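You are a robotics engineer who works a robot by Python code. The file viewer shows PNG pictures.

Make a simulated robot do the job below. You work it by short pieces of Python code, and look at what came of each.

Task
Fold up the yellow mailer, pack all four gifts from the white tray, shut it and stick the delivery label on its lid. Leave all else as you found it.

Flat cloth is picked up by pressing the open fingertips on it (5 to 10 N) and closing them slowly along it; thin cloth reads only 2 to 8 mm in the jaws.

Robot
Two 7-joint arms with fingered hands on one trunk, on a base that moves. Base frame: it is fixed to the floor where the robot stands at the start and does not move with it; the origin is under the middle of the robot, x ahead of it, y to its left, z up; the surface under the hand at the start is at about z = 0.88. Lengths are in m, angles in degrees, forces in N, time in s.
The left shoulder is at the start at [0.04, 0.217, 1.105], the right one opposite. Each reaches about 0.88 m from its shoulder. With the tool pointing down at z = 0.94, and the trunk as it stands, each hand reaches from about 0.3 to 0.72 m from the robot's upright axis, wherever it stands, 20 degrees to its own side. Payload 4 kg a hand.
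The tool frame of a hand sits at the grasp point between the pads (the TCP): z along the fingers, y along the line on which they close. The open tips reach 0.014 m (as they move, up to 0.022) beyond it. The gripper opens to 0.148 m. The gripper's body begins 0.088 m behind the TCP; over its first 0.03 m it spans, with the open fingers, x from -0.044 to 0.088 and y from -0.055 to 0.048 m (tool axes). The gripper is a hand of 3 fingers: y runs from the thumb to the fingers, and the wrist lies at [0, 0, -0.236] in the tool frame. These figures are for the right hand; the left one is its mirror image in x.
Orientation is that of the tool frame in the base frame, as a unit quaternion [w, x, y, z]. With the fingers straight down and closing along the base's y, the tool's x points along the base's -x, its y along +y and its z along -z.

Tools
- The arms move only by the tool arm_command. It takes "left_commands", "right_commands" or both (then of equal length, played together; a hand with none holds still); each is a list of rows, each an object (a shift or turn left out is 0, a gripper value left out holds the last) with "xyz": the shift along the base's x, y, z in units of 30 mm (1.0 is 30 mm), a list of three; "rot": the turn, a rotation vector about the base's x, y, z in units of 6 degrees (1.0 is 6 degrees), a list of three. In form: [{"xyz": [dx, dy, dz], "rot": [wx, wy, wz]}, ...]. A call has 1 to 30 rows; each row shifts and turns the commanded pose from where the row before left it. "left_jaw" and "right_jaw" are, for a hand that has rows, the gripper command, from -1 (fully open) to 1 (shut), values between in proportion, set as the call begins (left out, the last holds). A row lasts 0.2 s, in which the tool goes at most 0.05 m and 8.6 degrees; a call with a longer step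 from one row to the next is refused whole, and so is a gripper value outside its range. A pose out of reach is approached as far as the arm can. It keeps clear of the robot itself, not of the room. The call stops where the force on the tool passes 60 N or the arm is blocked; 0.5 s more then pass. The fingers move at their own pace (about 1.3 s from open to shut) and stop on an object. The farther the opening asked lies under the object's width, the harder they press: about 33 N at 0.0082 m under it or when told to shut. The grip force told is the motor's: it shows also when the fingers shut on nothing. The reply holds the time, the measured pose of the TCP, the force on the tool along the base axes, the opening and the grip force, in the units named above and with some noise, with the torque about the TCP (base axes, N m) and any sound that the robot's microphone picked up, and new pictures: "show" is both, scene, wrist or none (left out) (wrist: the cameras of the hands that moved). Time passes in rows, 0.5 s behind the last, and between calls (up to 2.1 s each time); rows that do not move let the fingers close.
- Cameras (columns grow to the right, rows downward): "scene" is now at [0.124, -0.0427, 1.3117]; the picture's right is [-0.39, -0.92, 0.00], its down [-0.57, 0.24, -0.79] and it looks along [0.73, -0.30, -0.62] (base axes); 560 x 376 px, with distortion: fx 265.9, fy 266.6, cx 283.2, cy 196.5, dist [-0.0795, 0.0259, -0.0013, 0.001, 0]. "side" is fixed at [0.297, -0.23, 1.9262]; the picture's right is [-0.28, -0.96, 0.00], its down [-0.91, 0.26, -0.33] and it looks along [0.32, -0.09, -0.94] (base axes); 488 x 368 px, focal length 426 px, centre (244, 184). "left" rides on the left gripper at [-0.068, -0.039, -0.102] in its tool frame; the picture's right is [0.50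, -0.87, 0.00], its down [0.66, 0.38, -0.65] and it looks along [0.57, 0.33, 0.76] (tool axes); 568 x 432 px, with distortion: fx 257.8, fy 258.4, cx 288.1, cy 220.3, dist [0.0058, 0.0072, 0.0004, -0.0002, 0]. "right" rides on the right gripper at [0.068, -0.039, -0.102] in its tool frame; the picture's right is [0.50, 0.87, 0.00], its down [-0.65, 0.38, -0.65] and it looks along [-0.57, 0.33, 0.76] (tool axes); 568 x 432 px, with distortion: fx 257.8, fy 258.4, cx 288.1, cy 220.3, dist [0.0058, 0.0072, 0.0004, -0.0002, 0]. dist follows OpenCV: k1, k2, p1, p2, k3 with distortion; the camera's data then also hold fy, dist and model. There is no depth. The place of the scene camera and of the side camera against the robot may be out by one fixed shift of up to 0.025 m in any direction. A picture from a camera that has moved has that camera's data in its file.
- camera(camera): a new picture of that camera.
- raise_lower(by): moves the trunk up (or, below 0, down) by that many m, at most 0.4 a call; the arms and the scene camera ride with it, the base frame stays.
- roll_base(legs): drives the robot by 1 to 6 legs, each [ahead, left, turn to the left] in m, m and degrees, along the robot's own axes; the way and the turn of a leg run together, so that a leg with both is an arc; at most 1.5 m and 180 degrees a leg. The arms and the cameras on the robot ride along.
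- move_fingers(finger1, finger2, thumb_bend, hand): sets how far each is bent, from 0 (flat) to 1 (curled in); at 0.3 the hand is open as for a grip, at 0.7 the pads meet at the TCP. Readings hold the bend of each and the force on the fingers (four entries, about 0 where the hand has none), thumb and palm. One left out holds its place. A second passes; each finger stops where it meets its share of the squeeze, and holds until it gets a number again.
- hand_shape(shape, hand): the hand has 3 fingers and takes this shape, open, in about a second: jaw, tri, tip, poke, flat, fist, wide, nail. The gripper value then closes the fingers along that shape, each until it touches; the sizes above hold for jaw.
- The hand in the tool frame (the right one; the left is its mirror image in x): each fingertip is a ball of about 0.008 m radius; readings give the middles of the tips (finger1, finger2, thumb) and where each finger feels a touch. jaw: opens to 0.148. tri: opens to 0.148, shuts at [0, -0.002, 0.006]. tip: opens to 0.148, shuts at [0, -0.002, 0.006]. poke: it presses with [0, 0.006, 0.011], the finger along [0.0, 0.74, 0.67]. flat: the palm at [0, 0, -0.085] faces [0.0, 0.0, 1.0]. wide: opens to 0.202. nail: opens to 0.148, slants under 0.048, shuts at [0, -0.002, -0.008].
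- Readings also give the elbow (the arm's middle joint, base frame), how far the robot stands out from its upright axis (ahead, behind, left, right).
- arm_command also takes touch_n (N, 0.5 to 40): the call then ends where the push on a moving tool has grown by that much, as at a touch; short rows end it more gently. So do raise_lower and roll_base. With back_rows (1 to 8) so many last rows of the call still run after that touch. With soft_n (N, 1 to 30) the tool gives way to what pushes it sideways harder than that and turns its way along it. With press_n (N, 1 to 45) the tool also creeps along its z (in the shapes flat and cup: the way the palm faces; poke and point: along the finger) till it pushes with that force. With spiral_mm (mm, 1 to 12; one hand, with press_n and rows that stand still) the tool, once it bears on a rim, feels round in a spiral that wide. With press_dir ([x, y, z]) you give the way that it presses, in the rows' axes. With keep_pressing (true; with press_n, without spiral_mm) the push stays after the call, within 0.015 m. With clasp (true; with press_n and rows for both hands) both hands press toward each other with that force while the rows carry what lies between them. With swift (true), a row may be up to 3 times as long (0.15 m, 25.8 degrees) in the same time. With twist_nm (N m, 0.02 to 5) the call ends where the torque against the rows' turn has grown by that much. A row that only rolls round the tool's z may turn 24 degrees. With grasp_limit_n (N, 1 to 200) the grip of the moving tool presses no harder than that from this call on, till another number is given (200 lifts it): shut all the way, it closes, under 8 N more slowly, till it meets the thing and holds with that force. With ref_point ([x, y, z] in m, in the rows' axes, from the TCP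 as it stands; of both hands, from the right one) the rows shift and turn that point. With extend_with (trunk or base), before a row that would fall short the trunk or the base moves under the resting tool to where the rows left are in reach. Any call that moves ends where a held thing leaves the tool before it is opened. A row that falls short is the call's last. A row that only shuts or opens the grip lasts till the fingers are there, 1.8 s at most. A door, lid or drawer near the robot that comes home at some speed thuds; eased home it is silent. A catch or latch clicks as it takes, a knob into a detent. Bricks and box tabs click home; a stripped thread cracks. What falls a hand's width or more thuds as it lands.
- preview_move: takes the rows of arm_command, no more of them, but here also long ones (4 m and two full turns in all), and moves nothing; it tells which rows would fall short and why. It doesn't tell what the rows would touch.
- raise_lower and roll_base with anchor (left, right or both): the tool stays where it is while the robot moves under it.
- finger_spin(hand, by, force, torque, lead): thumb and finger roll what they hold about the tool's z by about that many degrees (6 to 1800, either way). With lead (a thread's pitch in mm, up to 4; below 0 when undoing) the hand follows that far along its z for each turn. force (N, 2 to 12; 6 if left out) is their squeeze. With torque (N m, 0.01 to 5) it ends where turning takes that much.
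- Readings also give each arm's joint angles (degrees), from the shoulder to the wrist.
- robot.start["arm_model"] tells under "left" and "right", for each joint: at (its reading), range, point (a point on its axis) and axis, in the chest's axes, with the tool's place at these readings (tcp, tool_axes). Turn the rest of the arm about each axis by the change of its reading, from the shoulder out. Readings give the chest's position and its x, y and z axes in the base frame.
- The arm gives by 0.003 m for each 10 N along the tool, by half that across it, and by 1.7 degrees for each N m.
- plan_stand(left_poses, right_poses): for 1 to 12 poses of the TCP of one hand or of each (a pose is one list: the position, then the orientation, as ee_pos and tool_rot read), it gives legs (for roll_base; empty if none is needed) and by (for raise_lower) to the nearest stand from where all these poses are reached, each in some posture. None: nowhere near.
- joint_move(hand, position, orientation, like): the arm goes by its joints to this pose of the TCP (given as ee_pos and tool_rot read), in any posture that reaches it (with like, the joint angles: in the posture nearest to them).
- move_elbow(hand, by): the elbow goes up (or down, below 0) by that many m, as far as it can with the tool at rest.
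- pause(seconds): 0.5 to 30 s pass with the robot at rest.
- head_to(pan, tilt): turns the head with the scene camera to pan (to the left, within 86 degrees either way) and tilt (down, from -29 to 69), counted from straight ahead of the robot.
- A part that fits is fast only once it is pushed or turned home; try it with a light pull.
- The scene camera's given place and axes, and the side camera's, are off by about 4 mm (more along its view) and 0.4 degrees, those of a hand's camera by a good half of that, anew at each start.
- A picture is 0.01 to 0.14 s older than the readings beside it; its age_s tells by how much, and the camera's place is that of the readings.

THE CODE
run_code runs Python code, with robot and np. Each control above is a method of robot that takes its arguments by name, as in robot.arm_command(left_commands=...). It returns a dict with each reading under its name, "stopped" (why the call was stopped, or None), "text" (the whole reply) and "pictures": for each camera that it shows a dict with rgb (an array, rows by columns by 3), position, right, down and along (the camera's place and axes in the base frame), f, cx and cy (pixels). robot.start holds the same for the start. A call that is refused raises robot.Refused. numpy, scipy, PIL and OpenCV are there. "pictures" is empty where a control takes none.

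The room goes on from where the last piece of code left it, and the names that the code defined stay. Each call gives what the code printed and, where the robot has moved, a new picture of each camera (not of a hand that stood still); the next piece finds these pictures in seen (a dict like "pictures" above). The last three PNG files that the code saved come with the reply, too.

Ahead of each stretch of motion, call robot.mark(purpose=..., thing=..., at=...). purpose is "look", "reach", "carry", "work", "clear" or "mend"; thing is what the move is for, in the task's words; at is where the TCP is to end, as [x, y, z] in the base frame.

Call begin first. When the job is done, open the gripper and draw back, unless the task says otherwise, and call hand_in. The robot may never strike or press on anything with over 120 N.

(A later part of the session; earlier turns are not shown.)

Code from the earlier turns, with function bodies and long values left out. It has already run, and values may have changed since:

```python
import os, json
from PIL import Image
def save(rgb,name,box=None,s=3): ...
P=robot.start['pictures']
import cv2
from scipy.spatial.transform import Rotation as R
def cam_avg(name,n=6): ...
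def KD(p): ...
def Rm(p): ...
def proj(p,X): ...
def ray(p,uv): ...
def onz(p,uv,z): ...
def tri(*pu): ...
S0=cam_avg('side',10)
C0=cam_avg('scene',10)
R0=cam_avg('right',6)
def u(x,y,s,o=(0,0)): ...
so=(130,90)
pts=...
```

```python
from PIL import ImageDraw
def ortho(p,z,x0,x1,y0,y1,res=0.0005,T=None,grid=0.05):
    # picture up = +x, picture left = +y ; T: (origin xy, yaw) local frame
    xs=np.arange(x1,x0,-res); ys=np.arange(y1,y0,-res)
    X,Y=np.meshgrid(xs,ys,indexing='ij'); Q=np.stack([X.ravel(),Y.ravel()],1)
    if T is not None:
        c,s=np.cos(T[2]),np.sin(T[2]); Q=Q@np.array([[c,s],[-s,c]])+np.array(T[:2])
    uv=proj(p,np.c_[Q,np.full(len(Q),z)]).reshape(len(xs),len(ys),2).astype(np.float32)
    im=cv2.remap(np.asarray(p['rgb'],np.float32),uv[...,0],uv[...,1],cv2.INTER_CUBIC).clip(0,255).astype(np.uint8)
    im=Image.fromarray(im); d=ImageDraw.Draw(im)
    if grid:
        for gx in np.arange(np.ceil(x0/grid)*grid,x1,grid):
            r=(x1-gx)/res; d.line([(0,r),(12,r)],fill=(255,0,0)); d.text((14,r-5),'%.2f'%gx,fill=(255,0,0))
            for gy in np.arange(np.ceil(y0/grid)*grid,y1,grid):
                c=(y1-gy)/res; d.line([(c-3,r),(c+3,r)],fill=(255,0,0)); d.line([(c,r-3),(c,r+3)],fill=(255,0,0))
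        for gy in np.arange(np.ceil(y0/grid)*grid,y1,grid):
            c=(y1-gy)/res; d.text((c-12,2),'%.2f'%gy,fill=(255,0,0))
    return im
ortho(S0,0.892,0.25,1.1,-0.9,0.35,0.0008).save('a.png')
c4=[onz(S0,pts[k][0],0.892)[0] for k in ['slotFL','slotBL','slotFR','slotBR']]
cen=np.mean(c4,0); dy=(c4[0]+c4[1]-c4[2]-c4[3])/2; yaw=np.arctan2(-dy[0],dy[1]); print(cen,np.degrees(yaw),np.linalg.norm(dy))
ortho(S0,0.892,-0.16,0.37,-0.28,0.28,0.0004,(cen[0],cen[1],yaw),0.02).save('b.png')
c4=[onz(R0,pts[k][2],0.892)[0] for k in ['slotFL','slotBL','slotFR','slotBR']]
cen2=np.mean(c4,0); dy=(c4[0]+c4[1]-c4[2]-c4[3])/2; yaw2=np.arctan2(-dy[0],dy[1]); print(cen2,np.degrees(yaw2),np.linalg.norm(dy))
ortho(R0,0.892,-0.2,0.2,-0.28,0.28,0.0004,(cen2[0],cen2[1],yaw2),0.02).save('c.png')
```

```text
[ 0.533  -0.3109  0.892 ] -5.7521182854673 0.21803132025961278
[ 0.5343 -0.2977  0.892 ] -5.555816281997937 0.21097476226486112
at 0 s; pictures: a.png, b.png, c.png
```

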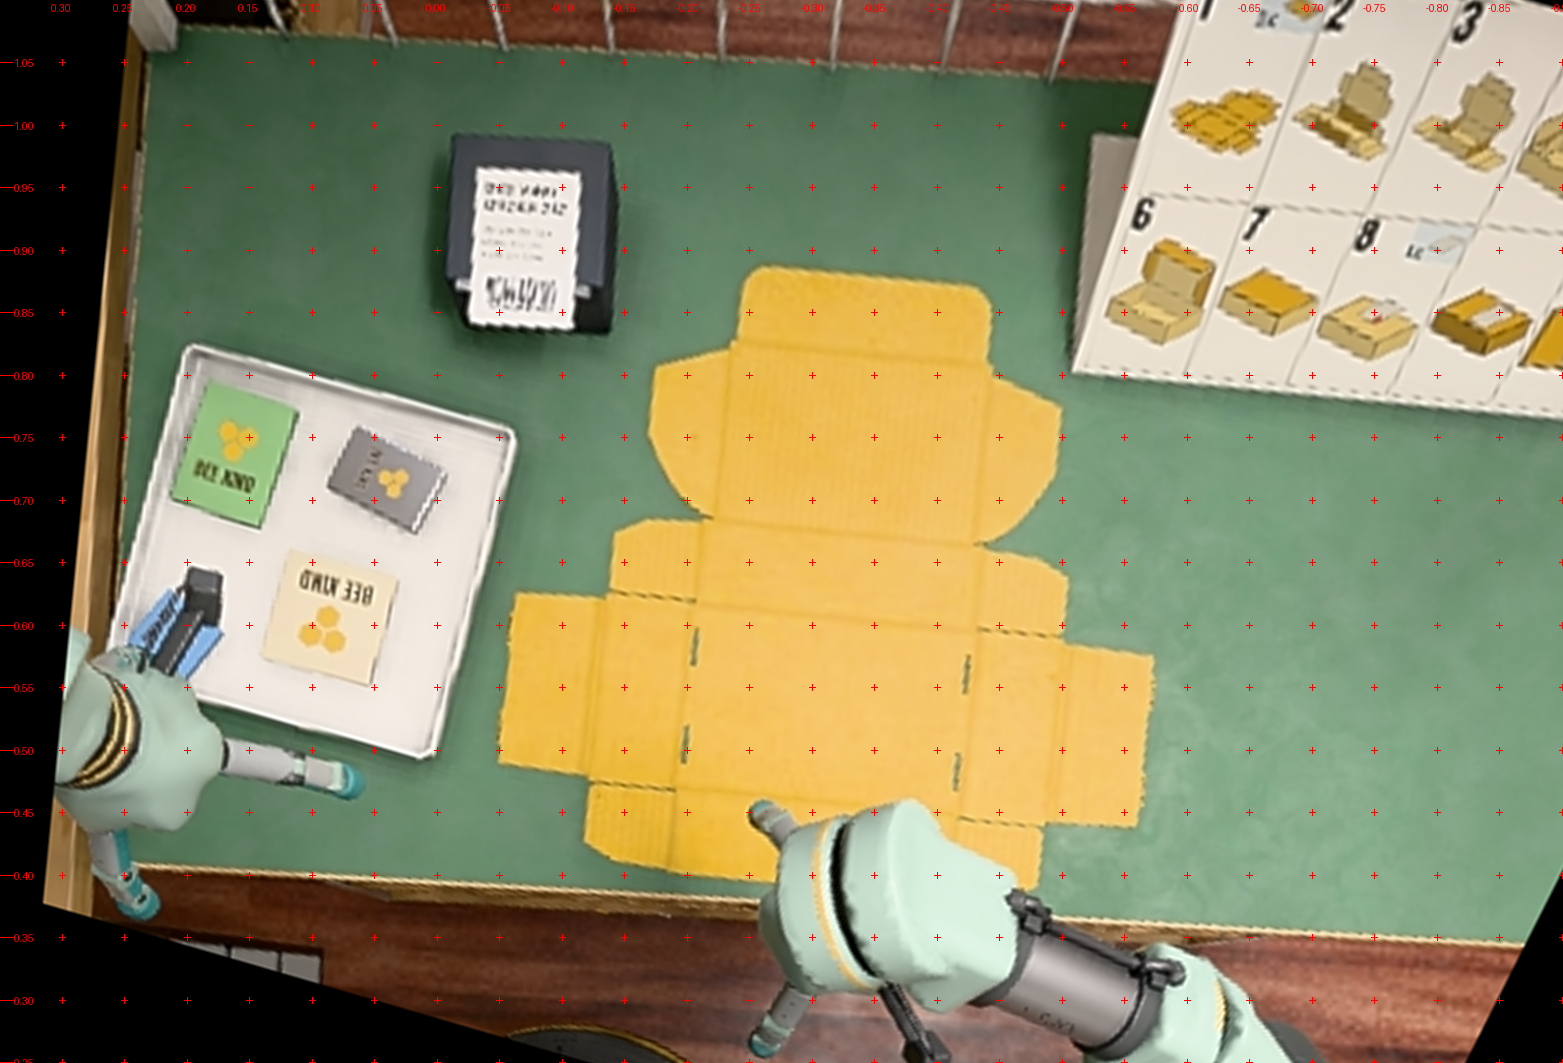

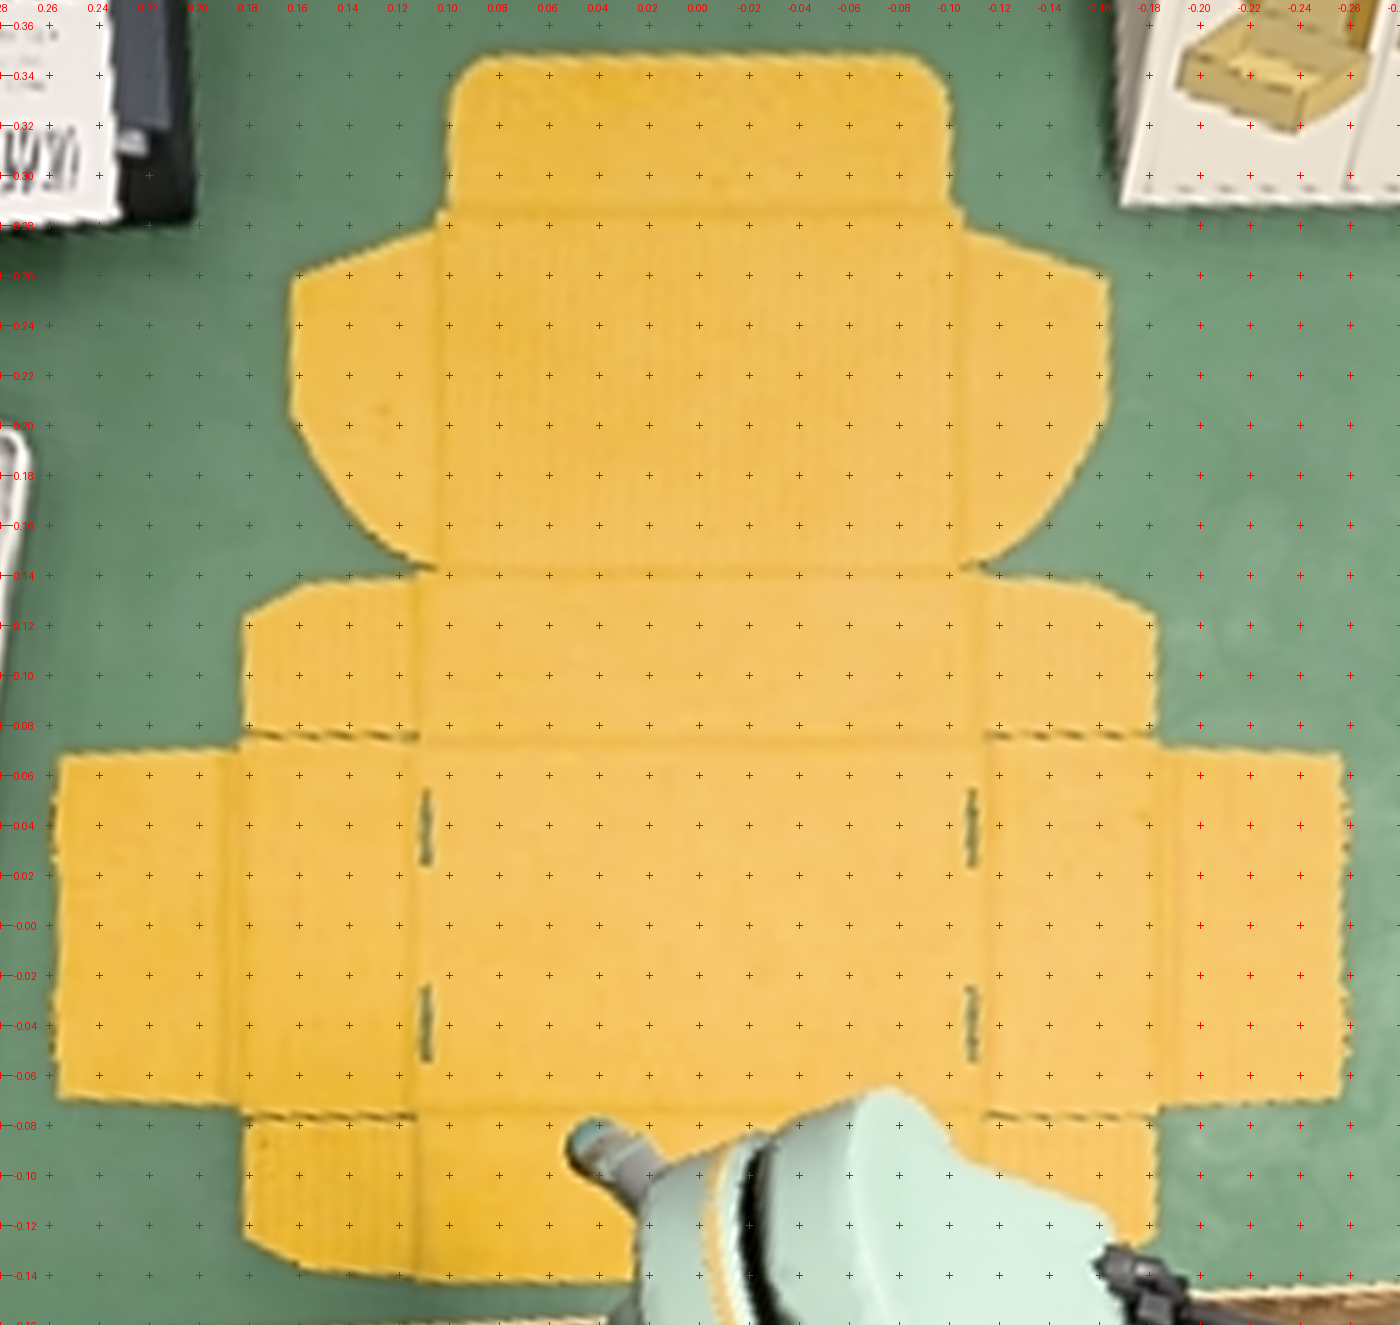

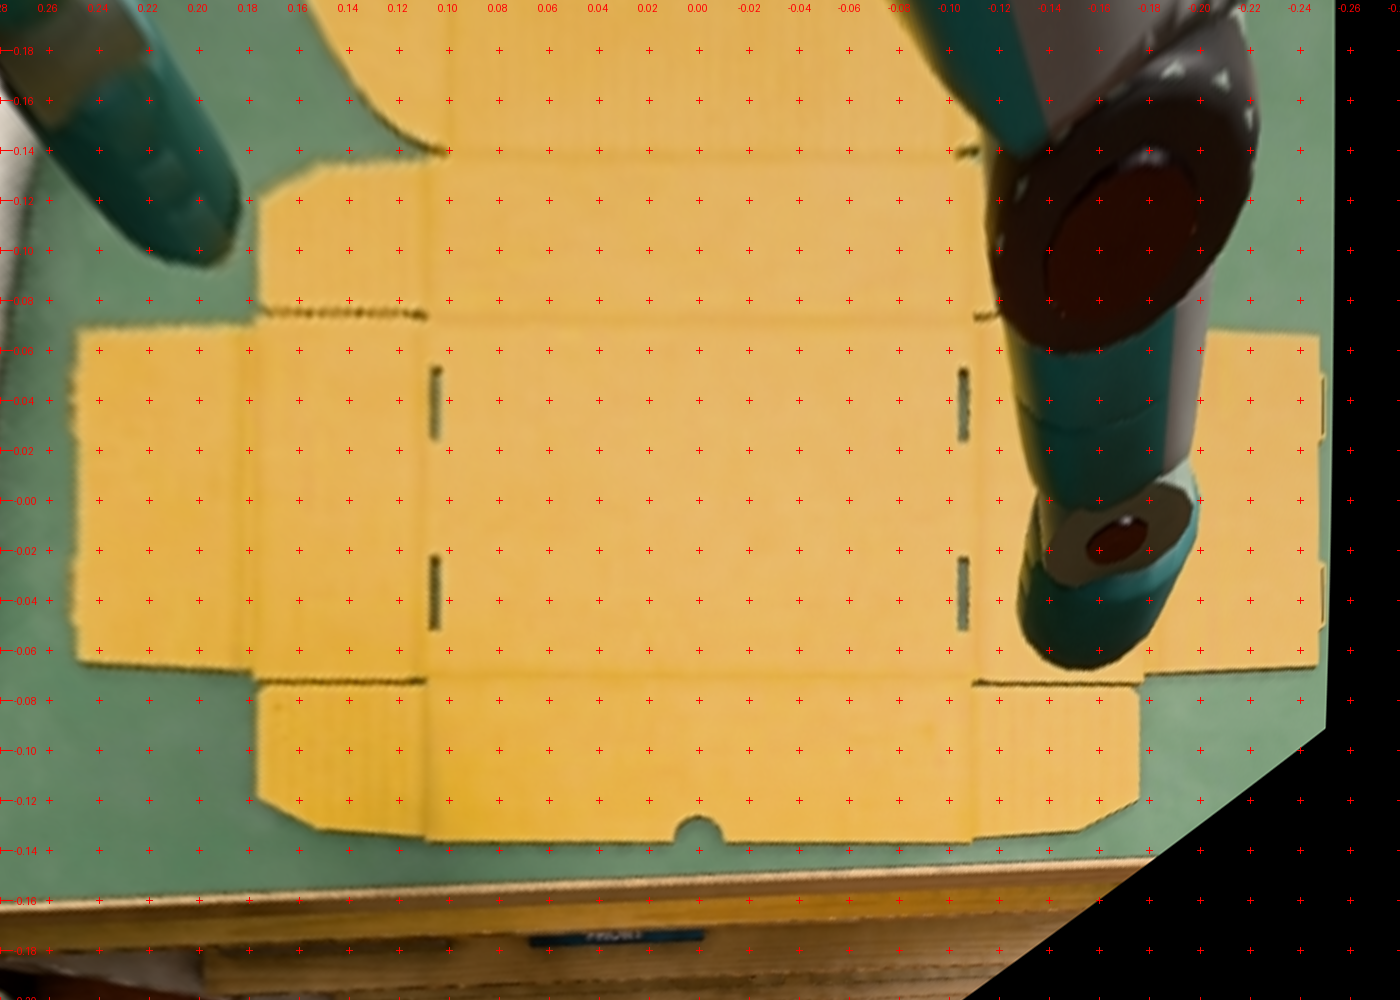

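```python
st=robot.start
def Q2R(q): q=np.asarray(q,float); return R.from_quat([q[1],q[2],q[3],q[0]]).as_matrix()
def R2Q(M): q=R.from_matrix(M).as_quat(); return [float(q[3]),float(q[0]),float(q[1]),float(q[2])]
Rt=Q2R(st['right_tool_rot']); pt=np.array(st['right_ee_pos'])
o=Rt.T@(R0['position']-pt); print(o)
def onfinger(uv,az,off):
    d=Rt.T@ray(R0,uv)[0]; e=np.array([np.cos(az),np.sin(az),0]); n=np.array([-e[1],e[0],0]); 
    if n@o<0:n=-n
    t=(off-n@o)/(n@d); X=o+t*d; return np.array([X@e,X[2]])
for off in (0.007,0.009,0.011):
  print(off)
  for nm,uv,az in [('thDIP',u(281,378,3),-90),('thPIP',u(232,575,3),-90),('f1DIP',u(1426,381,3),30),('f1PIP',u(1480,586,3),30)]:
    print(nm,onfinger(uv,np.radians(az),off))
for nm,uv in [('tipend',u(1425,270,3)),('tipL',u(1308,350,3)),('tipR',u(1535,350,3)),('proxL',u(1238,1090,3)),('proxR',u(1590,1230,3)),('midL',u(1360,660,3)),('midR',u(1622,660,3))]:
    print(nm,onfinger(uv,np.radians(30),0))
save(C0['rgb'].clip(0,255),'a.png',(320,20,530,245),6)
save(C0['rgb'].clip(0,255),'b.png',(0,0,240,280),5)
save(C0['rgb'].clip(0,255),'c.png',(165,120,235,180),16)
# base rim
for z in (0.1,0.2,0.3):
    print(z,onz(S0,[u(640,1062,3),u(520,1100,3),u(770,1100,3)],z+0.01), onz(R0,[u(1025,20,3),u(1100,160,3),u(1230,213,3)],z))
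```

```text
[ 0.066  -0.0406 -0.1015]
0.007
thDIP [ 0.0793 -0.0182]
thPIP [ 0.0682 -0.0472]
f1DIP [ 0.0753 -0.0132]
f1PIP [ 0.0637 -0.0454]
0.009
thDIP [ 0.078 -0.021]
thPIP [ 0.0672 -0.0491]
f1DIP [ 0.074  -0.0161]
f1PIP [ 0.0629 -0.0472]
0.011
thDIP [ 0.0767 -0.0239]
thPIP [ 0.0663 -0.0509]
f1DIP [ 0.0728 -0.019 ]
f1PIP [ 0.062 -0.049]
tipend [0.0923 0.0231]
tipL [0.0737 0.017 ]
tipR [ 0.0895 -0.0066]
proxL [ 0.0299 -0.0782]
proxR [ 0.0459 -0.0883]
midL [ 0.0543 -0.0428]
midR [ 0.0702 -0.052 ]
0.1 [[ 0.2538 -0.0886  0.11  ]
 [ 0.253   0.0743  0.11  ]
 [ 0.1614 -0.2403  0.11  ]] [[ 0.2218 -0.1589  0.1   ]
 [ 0.2784 -0.0022  0.1   ]
 [ 0.2406  0.1753  0.1   ]]
0.2 [[ 0.2562 -0.0964  0.21  ]
 [ 0.2554  0.0575  0.21  ]
 [ 0.1689 -0.2398  0.21  ]] [[ 0.2278 -0.1738  0.2   ]
 [ 0.2792 -0.0314  0.2   ]
 [ 0.2448  0.1299  0.2   ]]
0.3 [[ 0.2586 -0.1042  0.31  ]
 [ 0.2578  0.0408  0.31  ]
 [ 0.1763 -0.2392  0.31  ]] [[ 0.2338 -0.1888  0.3   ]
 [ 0.28   -0.0606  0.3   ]
 [ 0.2491  0.0845  0.3   ]]
at 0 s; pictures: a.png, b.png, c.png
```

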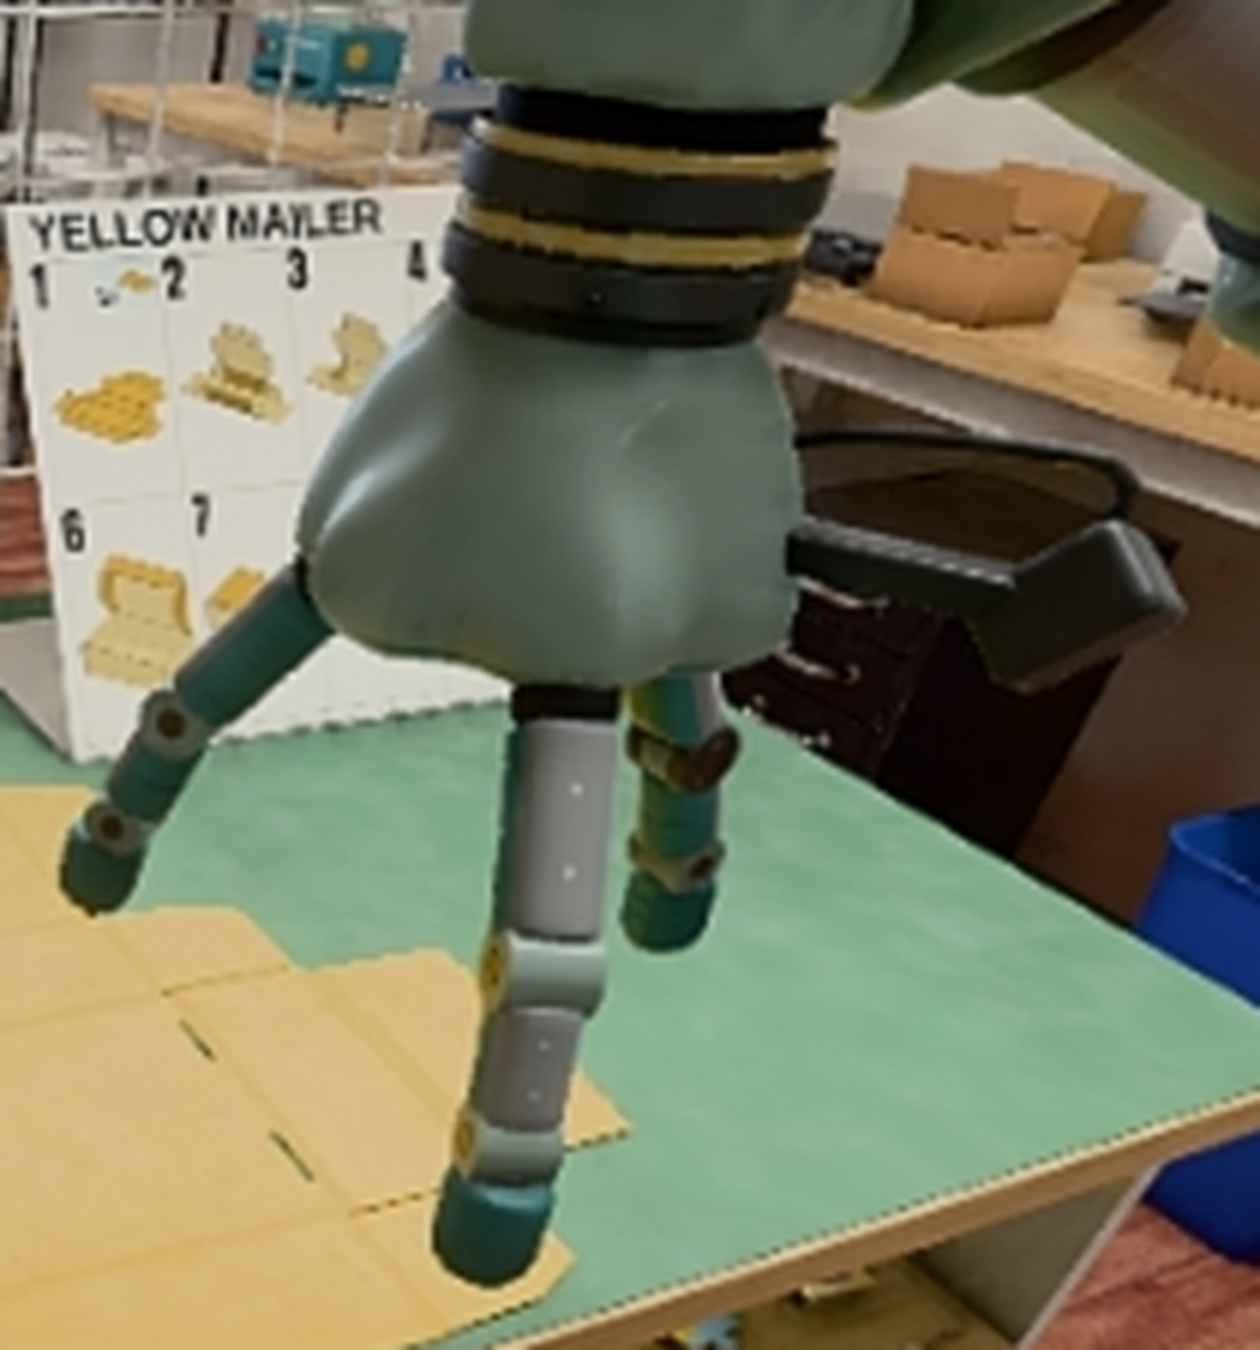

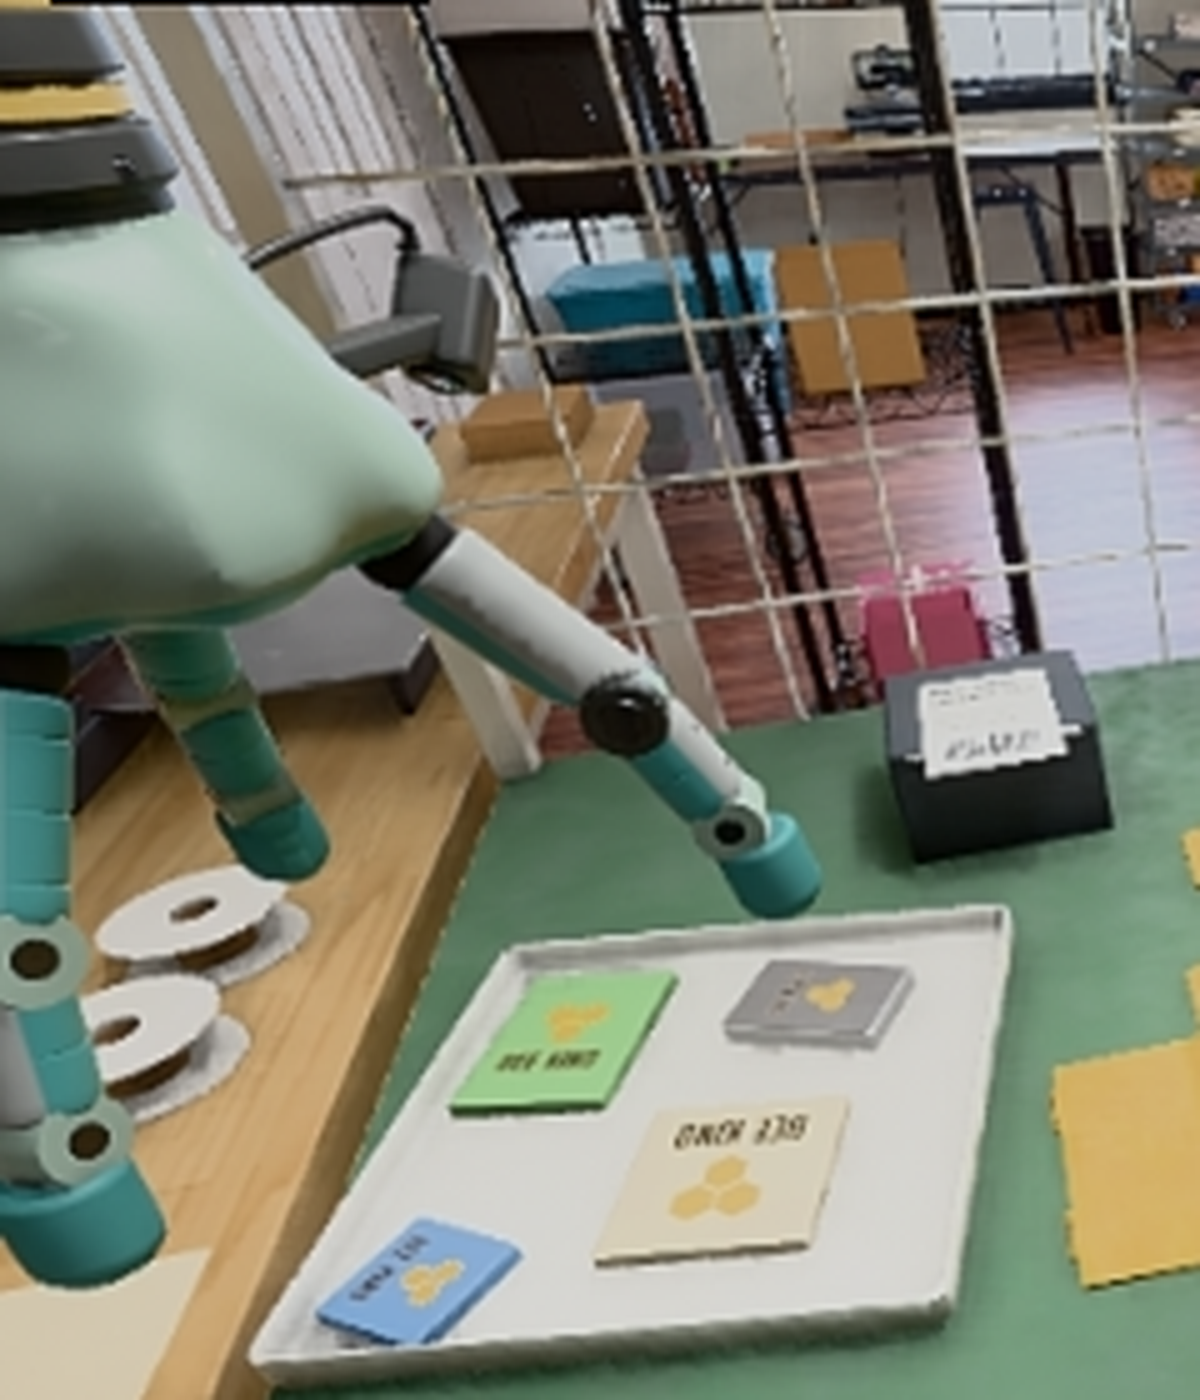

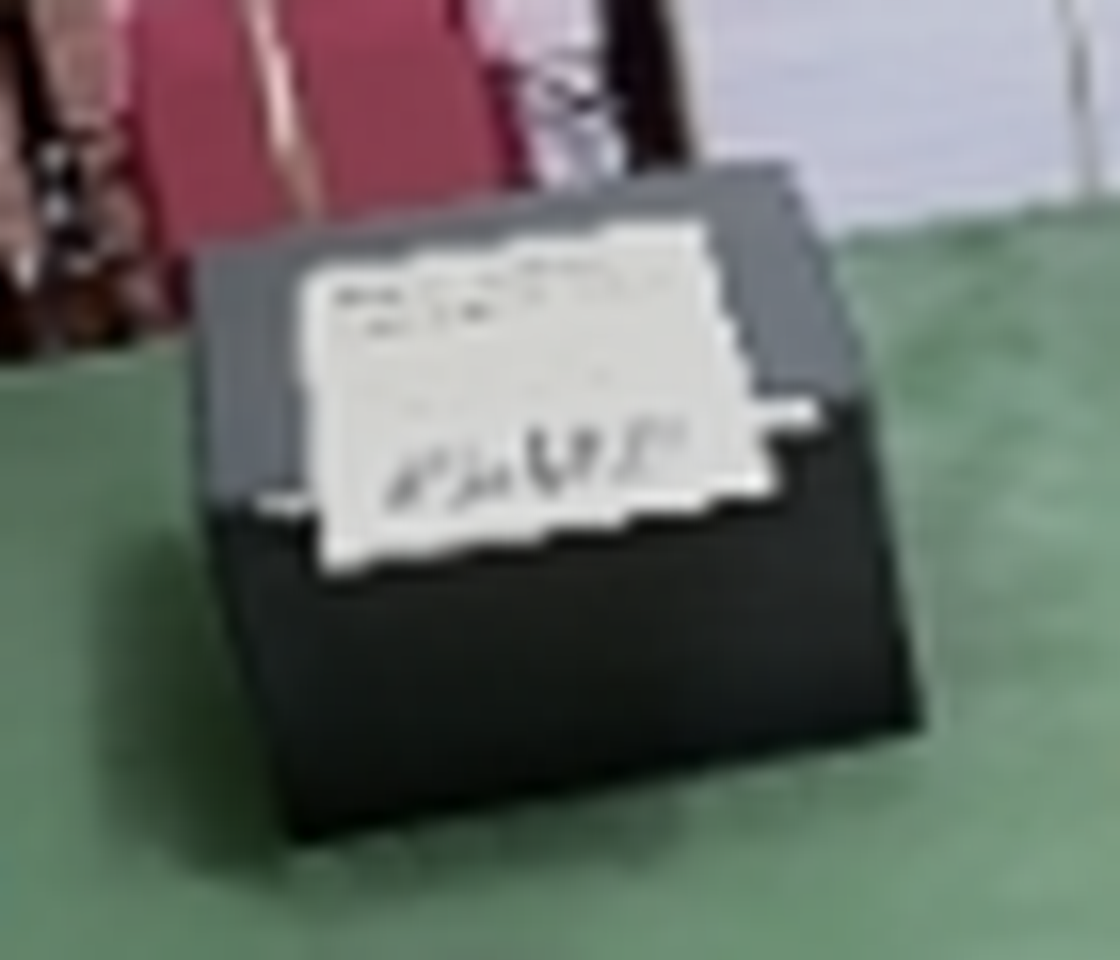

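```python
from scipy.optimize import least_squares
AM=robot.start['arm_model']
def unit(v): v=np.asarray(v,float); return v/np.linalg.norm(v)
def rotv(ax,deg): return R.from_rotvec(unit(ax)*np.radians(deg)).as_matrix()
def Rz(d): return rotv([0,0,1],d)
def Ry(d): return rotv([0,1,0],d)
def Rx(d): return rotv([1,0,0],d)
def _rod(a,t):
    K=np.array([[0,-a[2],a[1]],[a[2],0,-a[0]],[-a[1],a[0],0]]); return np.eye(3)+np.sin(t)*K+(1-np.cos(t))*K@K
_AM={h:dict(ax=[unit(a) for a in AM[h]['axis']],pt=np.array(AM[h]['point']),at=np.array(AM[h]['at']),tcp=np.array(AM[h]['tcp']),T=np.array(AM[h]['tool_axes']).T,rng=np.array(AM[h]['range'])) for h in AM}
def fk(h,q,chest):
    m=_AM[h]; Rr=np.eye(3); t=np.zeros(3); P=[]
    for i in range(7):
        P.append(Rr@m['pt'][i]+t)
        Ri=_rod(m['ax'][i],np.radians(q[i]-m['at'][i])); t=t+Rr@(m['pt'][i]-Ri@m['pt'][i]); Rr=Rr@Ri
    c,Rc=chest
    return Rc@(Rr@m['tcp']+t)+c, Rc@Rr@m['T'], np.array(P)@Rc.T+c
def ik(h,p,M,chest,q0,w=0.002):
    m=_AM[h]; q0=np.clip(np.array(q0,float),m['rng'][:,0]+2.1,m['rng'][:,1]-2.1)
    def f(q):
        a,b,_=fk(h,q,chest); return np.r_[(a-p)*100,R.from_matrix(b@M.T).as_rotvec()*20,w*(q-q0)]
    s=least_squares(f,q0,bounds=(m['rng'][:,0]+2,m['rng'][:,1]-2),max_nfev=60)
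    e=s.fun; return s.x,np.linalg.norm(e[:3])/100,np.degrees(np.linalg.norm(e[3:6])/20)
def frame(z,y):
    z=unit(z); y=np.asarray(y,float); y=unit(y-(y@z)*z); return np.stack([np.cross(y,z),y,z],1)
def tilt(head,t,roll=0):
    # tool z leans t deg from straight down toward heading 'head' (deg); tool y toward that heading (thumb trails, lowest); roll about tool z
    h=np.array([np.cos(np.radians(head)),np.sin(np.radians(head)),0]); t=np.radians(t)
    return frame(h*np.sin(t)+np.array([0,0,-np.cos(t)]),h*np.cos(t)+np.array([0,0,np.sin(t)]))@Rz(roll)
BOX=dict(c=np.array([0.5424,-0.2969,0.880]),yaw=-5.6)
def W(p): return BOX['c']+Rz(BOX['yaw'])@np.asarray(p,float)
def WR(M): return Rz(BOX['yaw'])@M
def Lc(p): return (np.asarray(p,float)-BOX['c'])@Rz(BOX['yaw'])
TH=np.array([0,-0.082,0.006])
def at(tip,off,M): return np.asarray(tip,float)-M@np.asarray(off,float)
q0={h:robot.start[h+'_joint angles'] for h in ('left','right')}
tests=[('hold L','left',[-0.02,0.04,0.016],[0,0,0.006],tilt(-50,40,0)),
('dust entry','right',[0.185,-0.16,0.008],TH,tilt(70,55)),
('dust in','right',[0.205,-0.09,0.02],TH,tilt(75,55)),
('back 90','right',[0.083,-0.09,0.12],TH,tilt(90,65,-45)),
('back 90b','right',[0.083,-0.09,0.12],TH,tilt(90,65,45)),
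('front','right',[-0.15,-0.04,0.008],TH,tilt(30,50)),
('front poke','right',[-0.15,-0.04,0.008],[0,0,0.006],tilt(0,10)),
('side R','right',[0,-0.265,0.008],TH,tilt(90,55)),
('side L','left',[0,0.265,0.008],TH,tilt(-90,55)),
('side R in','right',[0,-0.09,0.02],TH,tilt(-90,0)),
]
for stand in [(0.03,-0.245,1.106),(0.03,-0.245,1.25),(0.08,-0.25,1.25)]:
    ch=(np.array(stand),Rz(-5.6)); print(stand)
    for nm,h,tip,off,M in tests:
        Mw=WR(M); p=at(W(tip),off,Mw); best=None
        for j7 in (-120,0,120):
            qq=list(q0[h]); qq[6]=j7
            q,e,a=ik(h,p,Mw,ch,qq)
            if best is None or e+a/300<best[1]+best[2]/300-1e-4: best=(q,e,a)
        print('  ',nm,np.round(best[0]),round(best[1],3),round(best[2],1),fk(h,best[0],ch)[2][[3,5]].round(2).tolist())
```

```text
(0.03, -0.245, 1.106)
   hold L [  91.   40.  -97.  123. -136.   62. -153.] 0.0 0.0 [[0.41, 0.15, 1.11], [0.44, -0.13, 1.08]]
   dust entry [  75.   22.  -44.   44. -110.   90.   95.] 0.0 0.0 [[0.37, -0.61, 1.04], [0.65, -0.61, 1.09]]
   dust in [  86.    7.  -54.   14. -100.   92.   78.] 0.0 0.0 [[0.41, -0.52, 1.1], [0.68, -0.55, 1.11]]
   back 90 [ 66.  33. -36.  87. -97.  96.  64.] 0.0 0.0 [[0.32, -0.67, 1.0], [0.54, -0.58, 1.15]]
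   back 90b [ 82.  19. -46.  39. -99. 107. 122.] 0.0 0.0 [[0.39, -0.6, 1.08], [0.65, -0.59, 1.15]]
   front [ 101.   27.  -98.  142. -159.   94. -115.] 0.022 5.7 [[0.36, -0.63, 1.17], [0.3, -0.36, 1.12]]
   front poke [  89.   20.  -84.  130. -139.  121. -113.] 0.0 0.0 [[0.39, -0.59, 1.1], [0.35, -0.32, 1.13]]
   side R [ 119.   49. -145.   84. -162.  -69.  -85.] 0.0 0.0 [[0.25, -0.75, 1.21], [0.5, -0.71, 1.09]]
   side L [ 90.  58. -93.  85. -59.  79.  81.] 0.0 0.0 [[0.33, 0.24, 1.11], [0.58, 0.12, 1.09]]
   side R in [  84.   34.  -75.   95. -139.  128.  -76.] 0.0 0.0 [[0.34, -0.67, 1.08], [0.53, -0.47, 1.14]]
(0.03, -0.245, 1.25)
   hold L [  75.   37. -104.  115. -154.   50. -145.] 0.0 0.0 [[0.4, 0.14, 1.17], [0.44, -0.13, 1.08]]
   dust entry [  67.   17.  -47.   28. -100.   80.   78.] 0.0 0.0 [[0.37, -0.58, 1.13], [0.65, -0.61, 1.09]]
   dust in [  80.    5. -131.   11. -150.  -75.  -73.] 0.007 2.3 [[0.4, -0.51, 1.17], [0.67, -0.54, 1.11]]
   back 90 [ 53.  35. -43.  85. -93.  84.  52.] 0.0 0.0 [[0.29, -0.68, 1.08], [0.54, -0.58, 1.15]]
   back 90b [ 71.  18. -48.  35. -96. 101. 111.] 0.0 0.0 [[0.38, -0.59, 1.16], [0.65, -0.59, 1.15]]
   front [  94.   27. -116.  134. -162.   74. -108.] 0.022 16.2 [[0.37, -0.63, 1.27], [0.34, -0.38, 1.16]]
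   front poke [  72.   21.  -97.  125. -157.  112. -111.] 0.0 0.0 [[0.37, -0.6, 1.14], [0.35, -0.32, 1.13]]
   side R [  98.   47. -140.   77. -162.  -63. -101.] 0.0 0.0 [[0.28, -0.74, 1.27], [0.5, -0.71, 1.09]]
   side L [ 100.   44. -145.   78. -156.  -62. -105.] 0.0 0.0 [[0.38, 0.18, 1.28], [0.58, 0.12, 1.09]]
   side R in [  68.   33.  -75.   92. -146.  114.  -71.] 0.0 0.0 [[0.33, -0.67, 1.14], [0.53, -0.47, 1.14]]
(0.08, -0.25, 1.25)
   hold L [  58.   40.  -86.  125. -162.   67. -157.] 0.001 0.5 [[0.41, 0.15, 1.1], [0.44, -0.13, 1.08]]
   dust entry [  91.   28. -133.   59. -156.  -45.  -92.] 0.0 0.0 [[0.41, -0.65, 1.24], [0.65, -0.61, 1.09]]
   dust in [  61.   16.  -41.   48. -112.   81.   91.] 0.0 0.0 [[0.41, -0.58, 1.1], [0.68, -0.55, 1.11]]
   back 90 [ 83.  50. -98.  99. -43.  46.  44.] 0.0 0.0 [[0.33, -0.75, 1.22], [0.54, -0.58, 1.15]]
   back 90b [  58.   24.  -35.   63. -106.   99.  127.] 0.0 0.0 [[0.38, -0.63, 1.09], [0.65, -0.59, 1.15]]
   front [ 116.   -9. -136.  141. -162.   79.  -63.] 0.027 18.8 [[0.43, -0.42, 1.39], [0.31, -0.31, 1.17]]
   front poke [  71.   18. -100.  133. -162.  117. -104.] 0.0 0.0 [[0.42, -0.59, 1.13], [0.35, -0.32, 1.13]]
   side R [ 58.  61. -72.  90. -70.  72.  78.] 0.0 0.0 [[0.24, -0.79, 1.15], [0.5, -0.71, 1.09]]
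   side L [ 76.  61. -99.  91. -53.  62.  72.] 0.0 0.0 [[0.36, 0.25, 1.2], [0.58, 0.12, 1.09]]
   side R in [  65.   37.  -74.  105. -148.  117.  -65.] 0.0 0.0 [[0.36, -0.69, 1.13], [0.53, -0.47, 1.14]]
at 0 s; pictures: none, as the robot has not moved
```

```python
robot.mark(purpose='look',thing='floor on the way to the yellow mailer',at=[0.353,-0.282,1.094])
r=robot.head_to(pan=-80,tilt=62); print(r['text'])
p=r['pictures']['scene']; print({k:v for k,v in p.items() if k!='rgb'})
im=Image.fromarray(p['rgb']).resize((1120,752)); d=ImageDraw.Draw(im)
a=np.radians(np.arange(0,360,10)); 
for z in (0,0.25):
    uv=proj(p,np.c_[0.04+0.29*np.cos(a),-0.245+0.29*np.sin(a),0*a+z])*2
    for x,y in uv: d.ellipse([x-2,y-2,x+2,y+2],fill=(0,255,255))
im.save('a.png')
```

```text
clock: 1.7
left_ee_pos: [0.4422, 0.1006, 1.1335]
left_tool_rot: [-0.001, -0.001, 1.0, 0.0]
left_ft_force: [0.4, 0.7, 0.4]
left_wrist_torque: [0.01, 0.0, 0.0]
left_opening: 0.1478
left_grasp_force: 0.1
left_shape: jaw
left_bend: [0.3, 0.3, 0.3]
left_finger forces: [0.0, 0.1, 0.1, 0.1, 0.0, 0.1]
left_fingertips: [[-0.0711, 0.0409, 0.0055], [0.0708, 0.0407, 0.0054], [0.0005, -0.0821, 0.0061]]
left_joint angles: [125.2, 25.4, -91.8, 92.7, -102.1, 126.4, -64.6]
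left_elbow: [0.3205, 0.3498, 1.3048]
right_ee_pos: [0.353, -0.2815, 1.0939]
right_tool_rot: [-0.001, 0.0, 1.0, 0.001]
right_ft_force: [0.2, -1.6, -0.1]
right_wrist_torque: [0.01, 0.03, 0.0]
right_opening: 0.1479
right_grasp_force: 0.1
right_shape: jaw
right_bend: [0.3, 0.3, 0.3]
right_finger forces: [0.0, 0.1, 0.0, 0.0, 0.0, 0.1]
right_fingertips: [[0.0703, 0.0408, 0.0054], [-0.0714, 0.0413, 0.0059], [0.0002, -0.0818, 0.0059]]
right_joint angles: [117.6, 57.0, -78.3, 118.1, -117.2, 146.2, 100.3]
right_elbow: [0.2329, -0.5066, 1.2107]
trunk travel left (down, up): [-0.275, 0.231]
robot x, y, heading: [0.0026, -0.0003, -0.1]
stands out: [0.536, 0.276, 0.409, 0.578]
chest position: [0.0038, -0.0012, 1.106]
chest axes: [[1.0, 0.0, -0.004], [0.0, 1.0, 0.001], [0.004, -0.001, 1.0]]
head pan, tilt: [-80.0, 62.1]
{'position': array([ 0.0383, -0.0766,  1.2727]), 'right': array([-0.9847, -0.1741,  0.0037]), 'down': array([-0.1557,  0.8704, -0.467 ]), 'along': array([ 0.0781, -0.4605, -0.8842]), 'f': 265.9, 'cx': 283.2, 'cy': 196.5, 'fy': 266.6, 'dist': array([-0.0795,  0.0259, -0.0013,  0.001 ,  0.    ]), 'model': 'radial', 'age_s': 0.021}
at 2 s; pictures: scene, side, a.png
```

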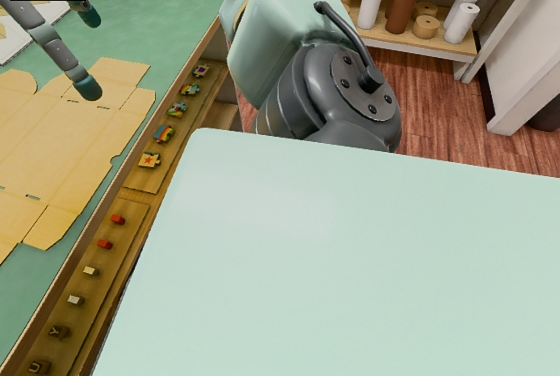

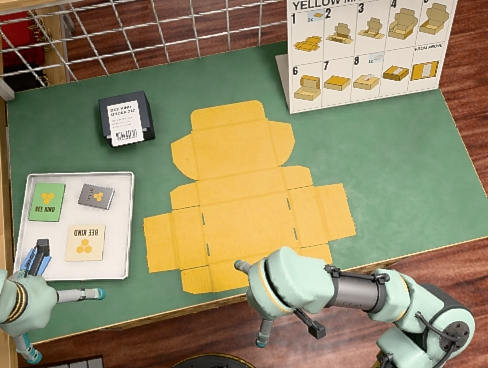

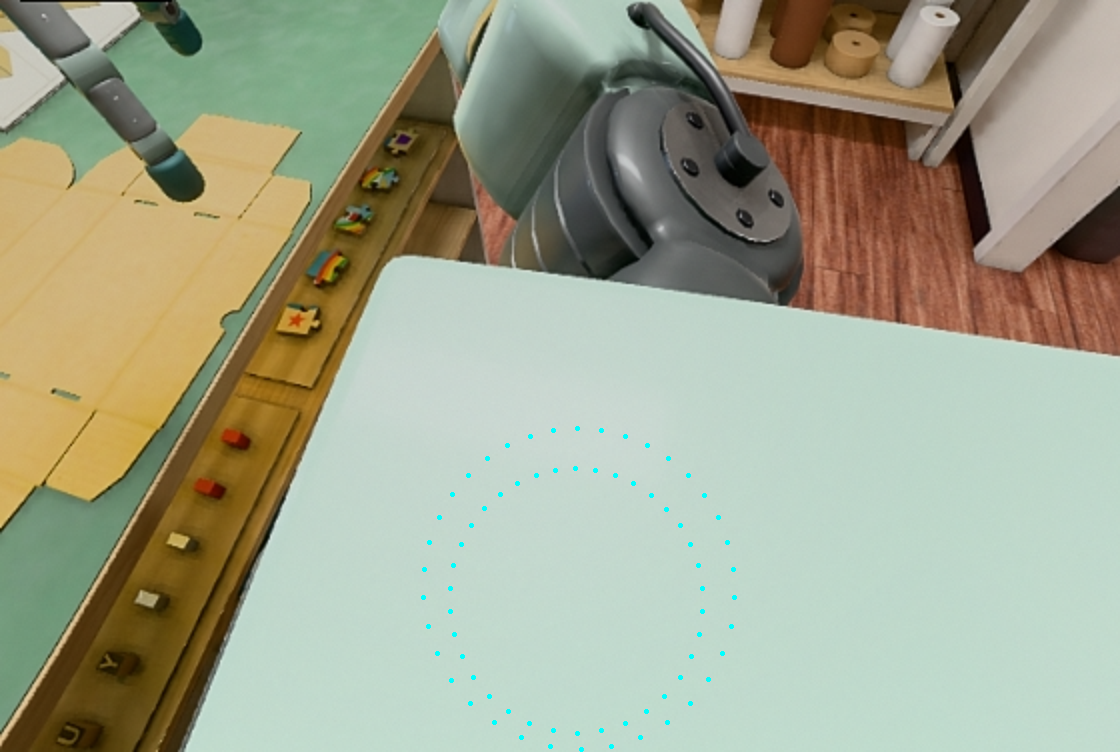

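```python
robot.mark(purpose='reach',thing='yellow mailer',at=[0.49,-0.19,1.13])
r=robot.roll_base(legs=[[0.045,-0.24,-5.5]]); print(r['stopped'],r['robot x, y, heading'])
r=robot.head_to(pan=0,tilt=38); print(r['text']); ST=r
```

```text
None [0.0362, -0.2425, -5.4]
clock: 5.9
left_ee_pos: [0.4805, -0.1824, 1.1342]
left_tool_rot: [-0.001, 0.048, 0.999, 0.0]
left_ft_force: [-0.3, -0.8, -0.2]
left_wrist_torque: [0.03, -0.01, -0.02]
left_opening: 0.1478
left_grasp_force: 0.0
left_shape: jaw
left_bend: [0.3, 0.3, 0.3]
left_finger forces: [0.1, 0.0, 0.0, 0.0, 0.0, 0.0]
left_fingertips: [[-0.0711, 0.0409, 0.0055], [0.0708, 0.0407, 0.0054], [0.0005, -0.0821, 0.0061]]
left_joint angles: [125.1, 25.3, -91.8, 92.6, -102.1, 126.4, -64.5]
left_elbow: [0.3864, 0.0703, 1.301]
right_ee_pos: [0.3586, -0.5555, 1.0949]
right_tool_rot: [-0.001, 0.049, 0.999, 0.001]
right_ft_force: [-0.9, -0.4, 0.1]
right_wrist_torque: [0.03, -0.01, 0.01]
right_opening: 0.1479
right_grasp_force: 0.1
right_shape: jaw
right_bend: [0.3, 0.3, 0.3]
right_finger forces: [0.1, 0.0, 0.0, 0.0, 0.1, 0.0]
right_fingertips: [[0.0703, 0.0408, 0.0054], [-0.0714, 0.0413, 0.0059], [0.0002, -0.0818, 0.0059]]
right_joint angles: [117.6, 57.1, -78.4, 118.1, -117.2, 146.2, 100.2]
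right_elbow: [0.2187, -0.7683, 1.2149]
trunk travel left (down, up): [-0.275, 0.231]
robot x, y, heading: [0.0362, -0.2423, -5.4]
stands out: [0.536, 0.276, 0.408, 0.578]
chest position: [0.037, -0.2428, 1.1048]
chest axes: [[0.9953, -0.0963, -0.004], [0.0963, 0.9954, 0.0009], [0.0039, -0.0013, 1.0]]
head pan, tilt: [-0.1, 38.1]
at 6 s; pictures: scene, right, left, side
```

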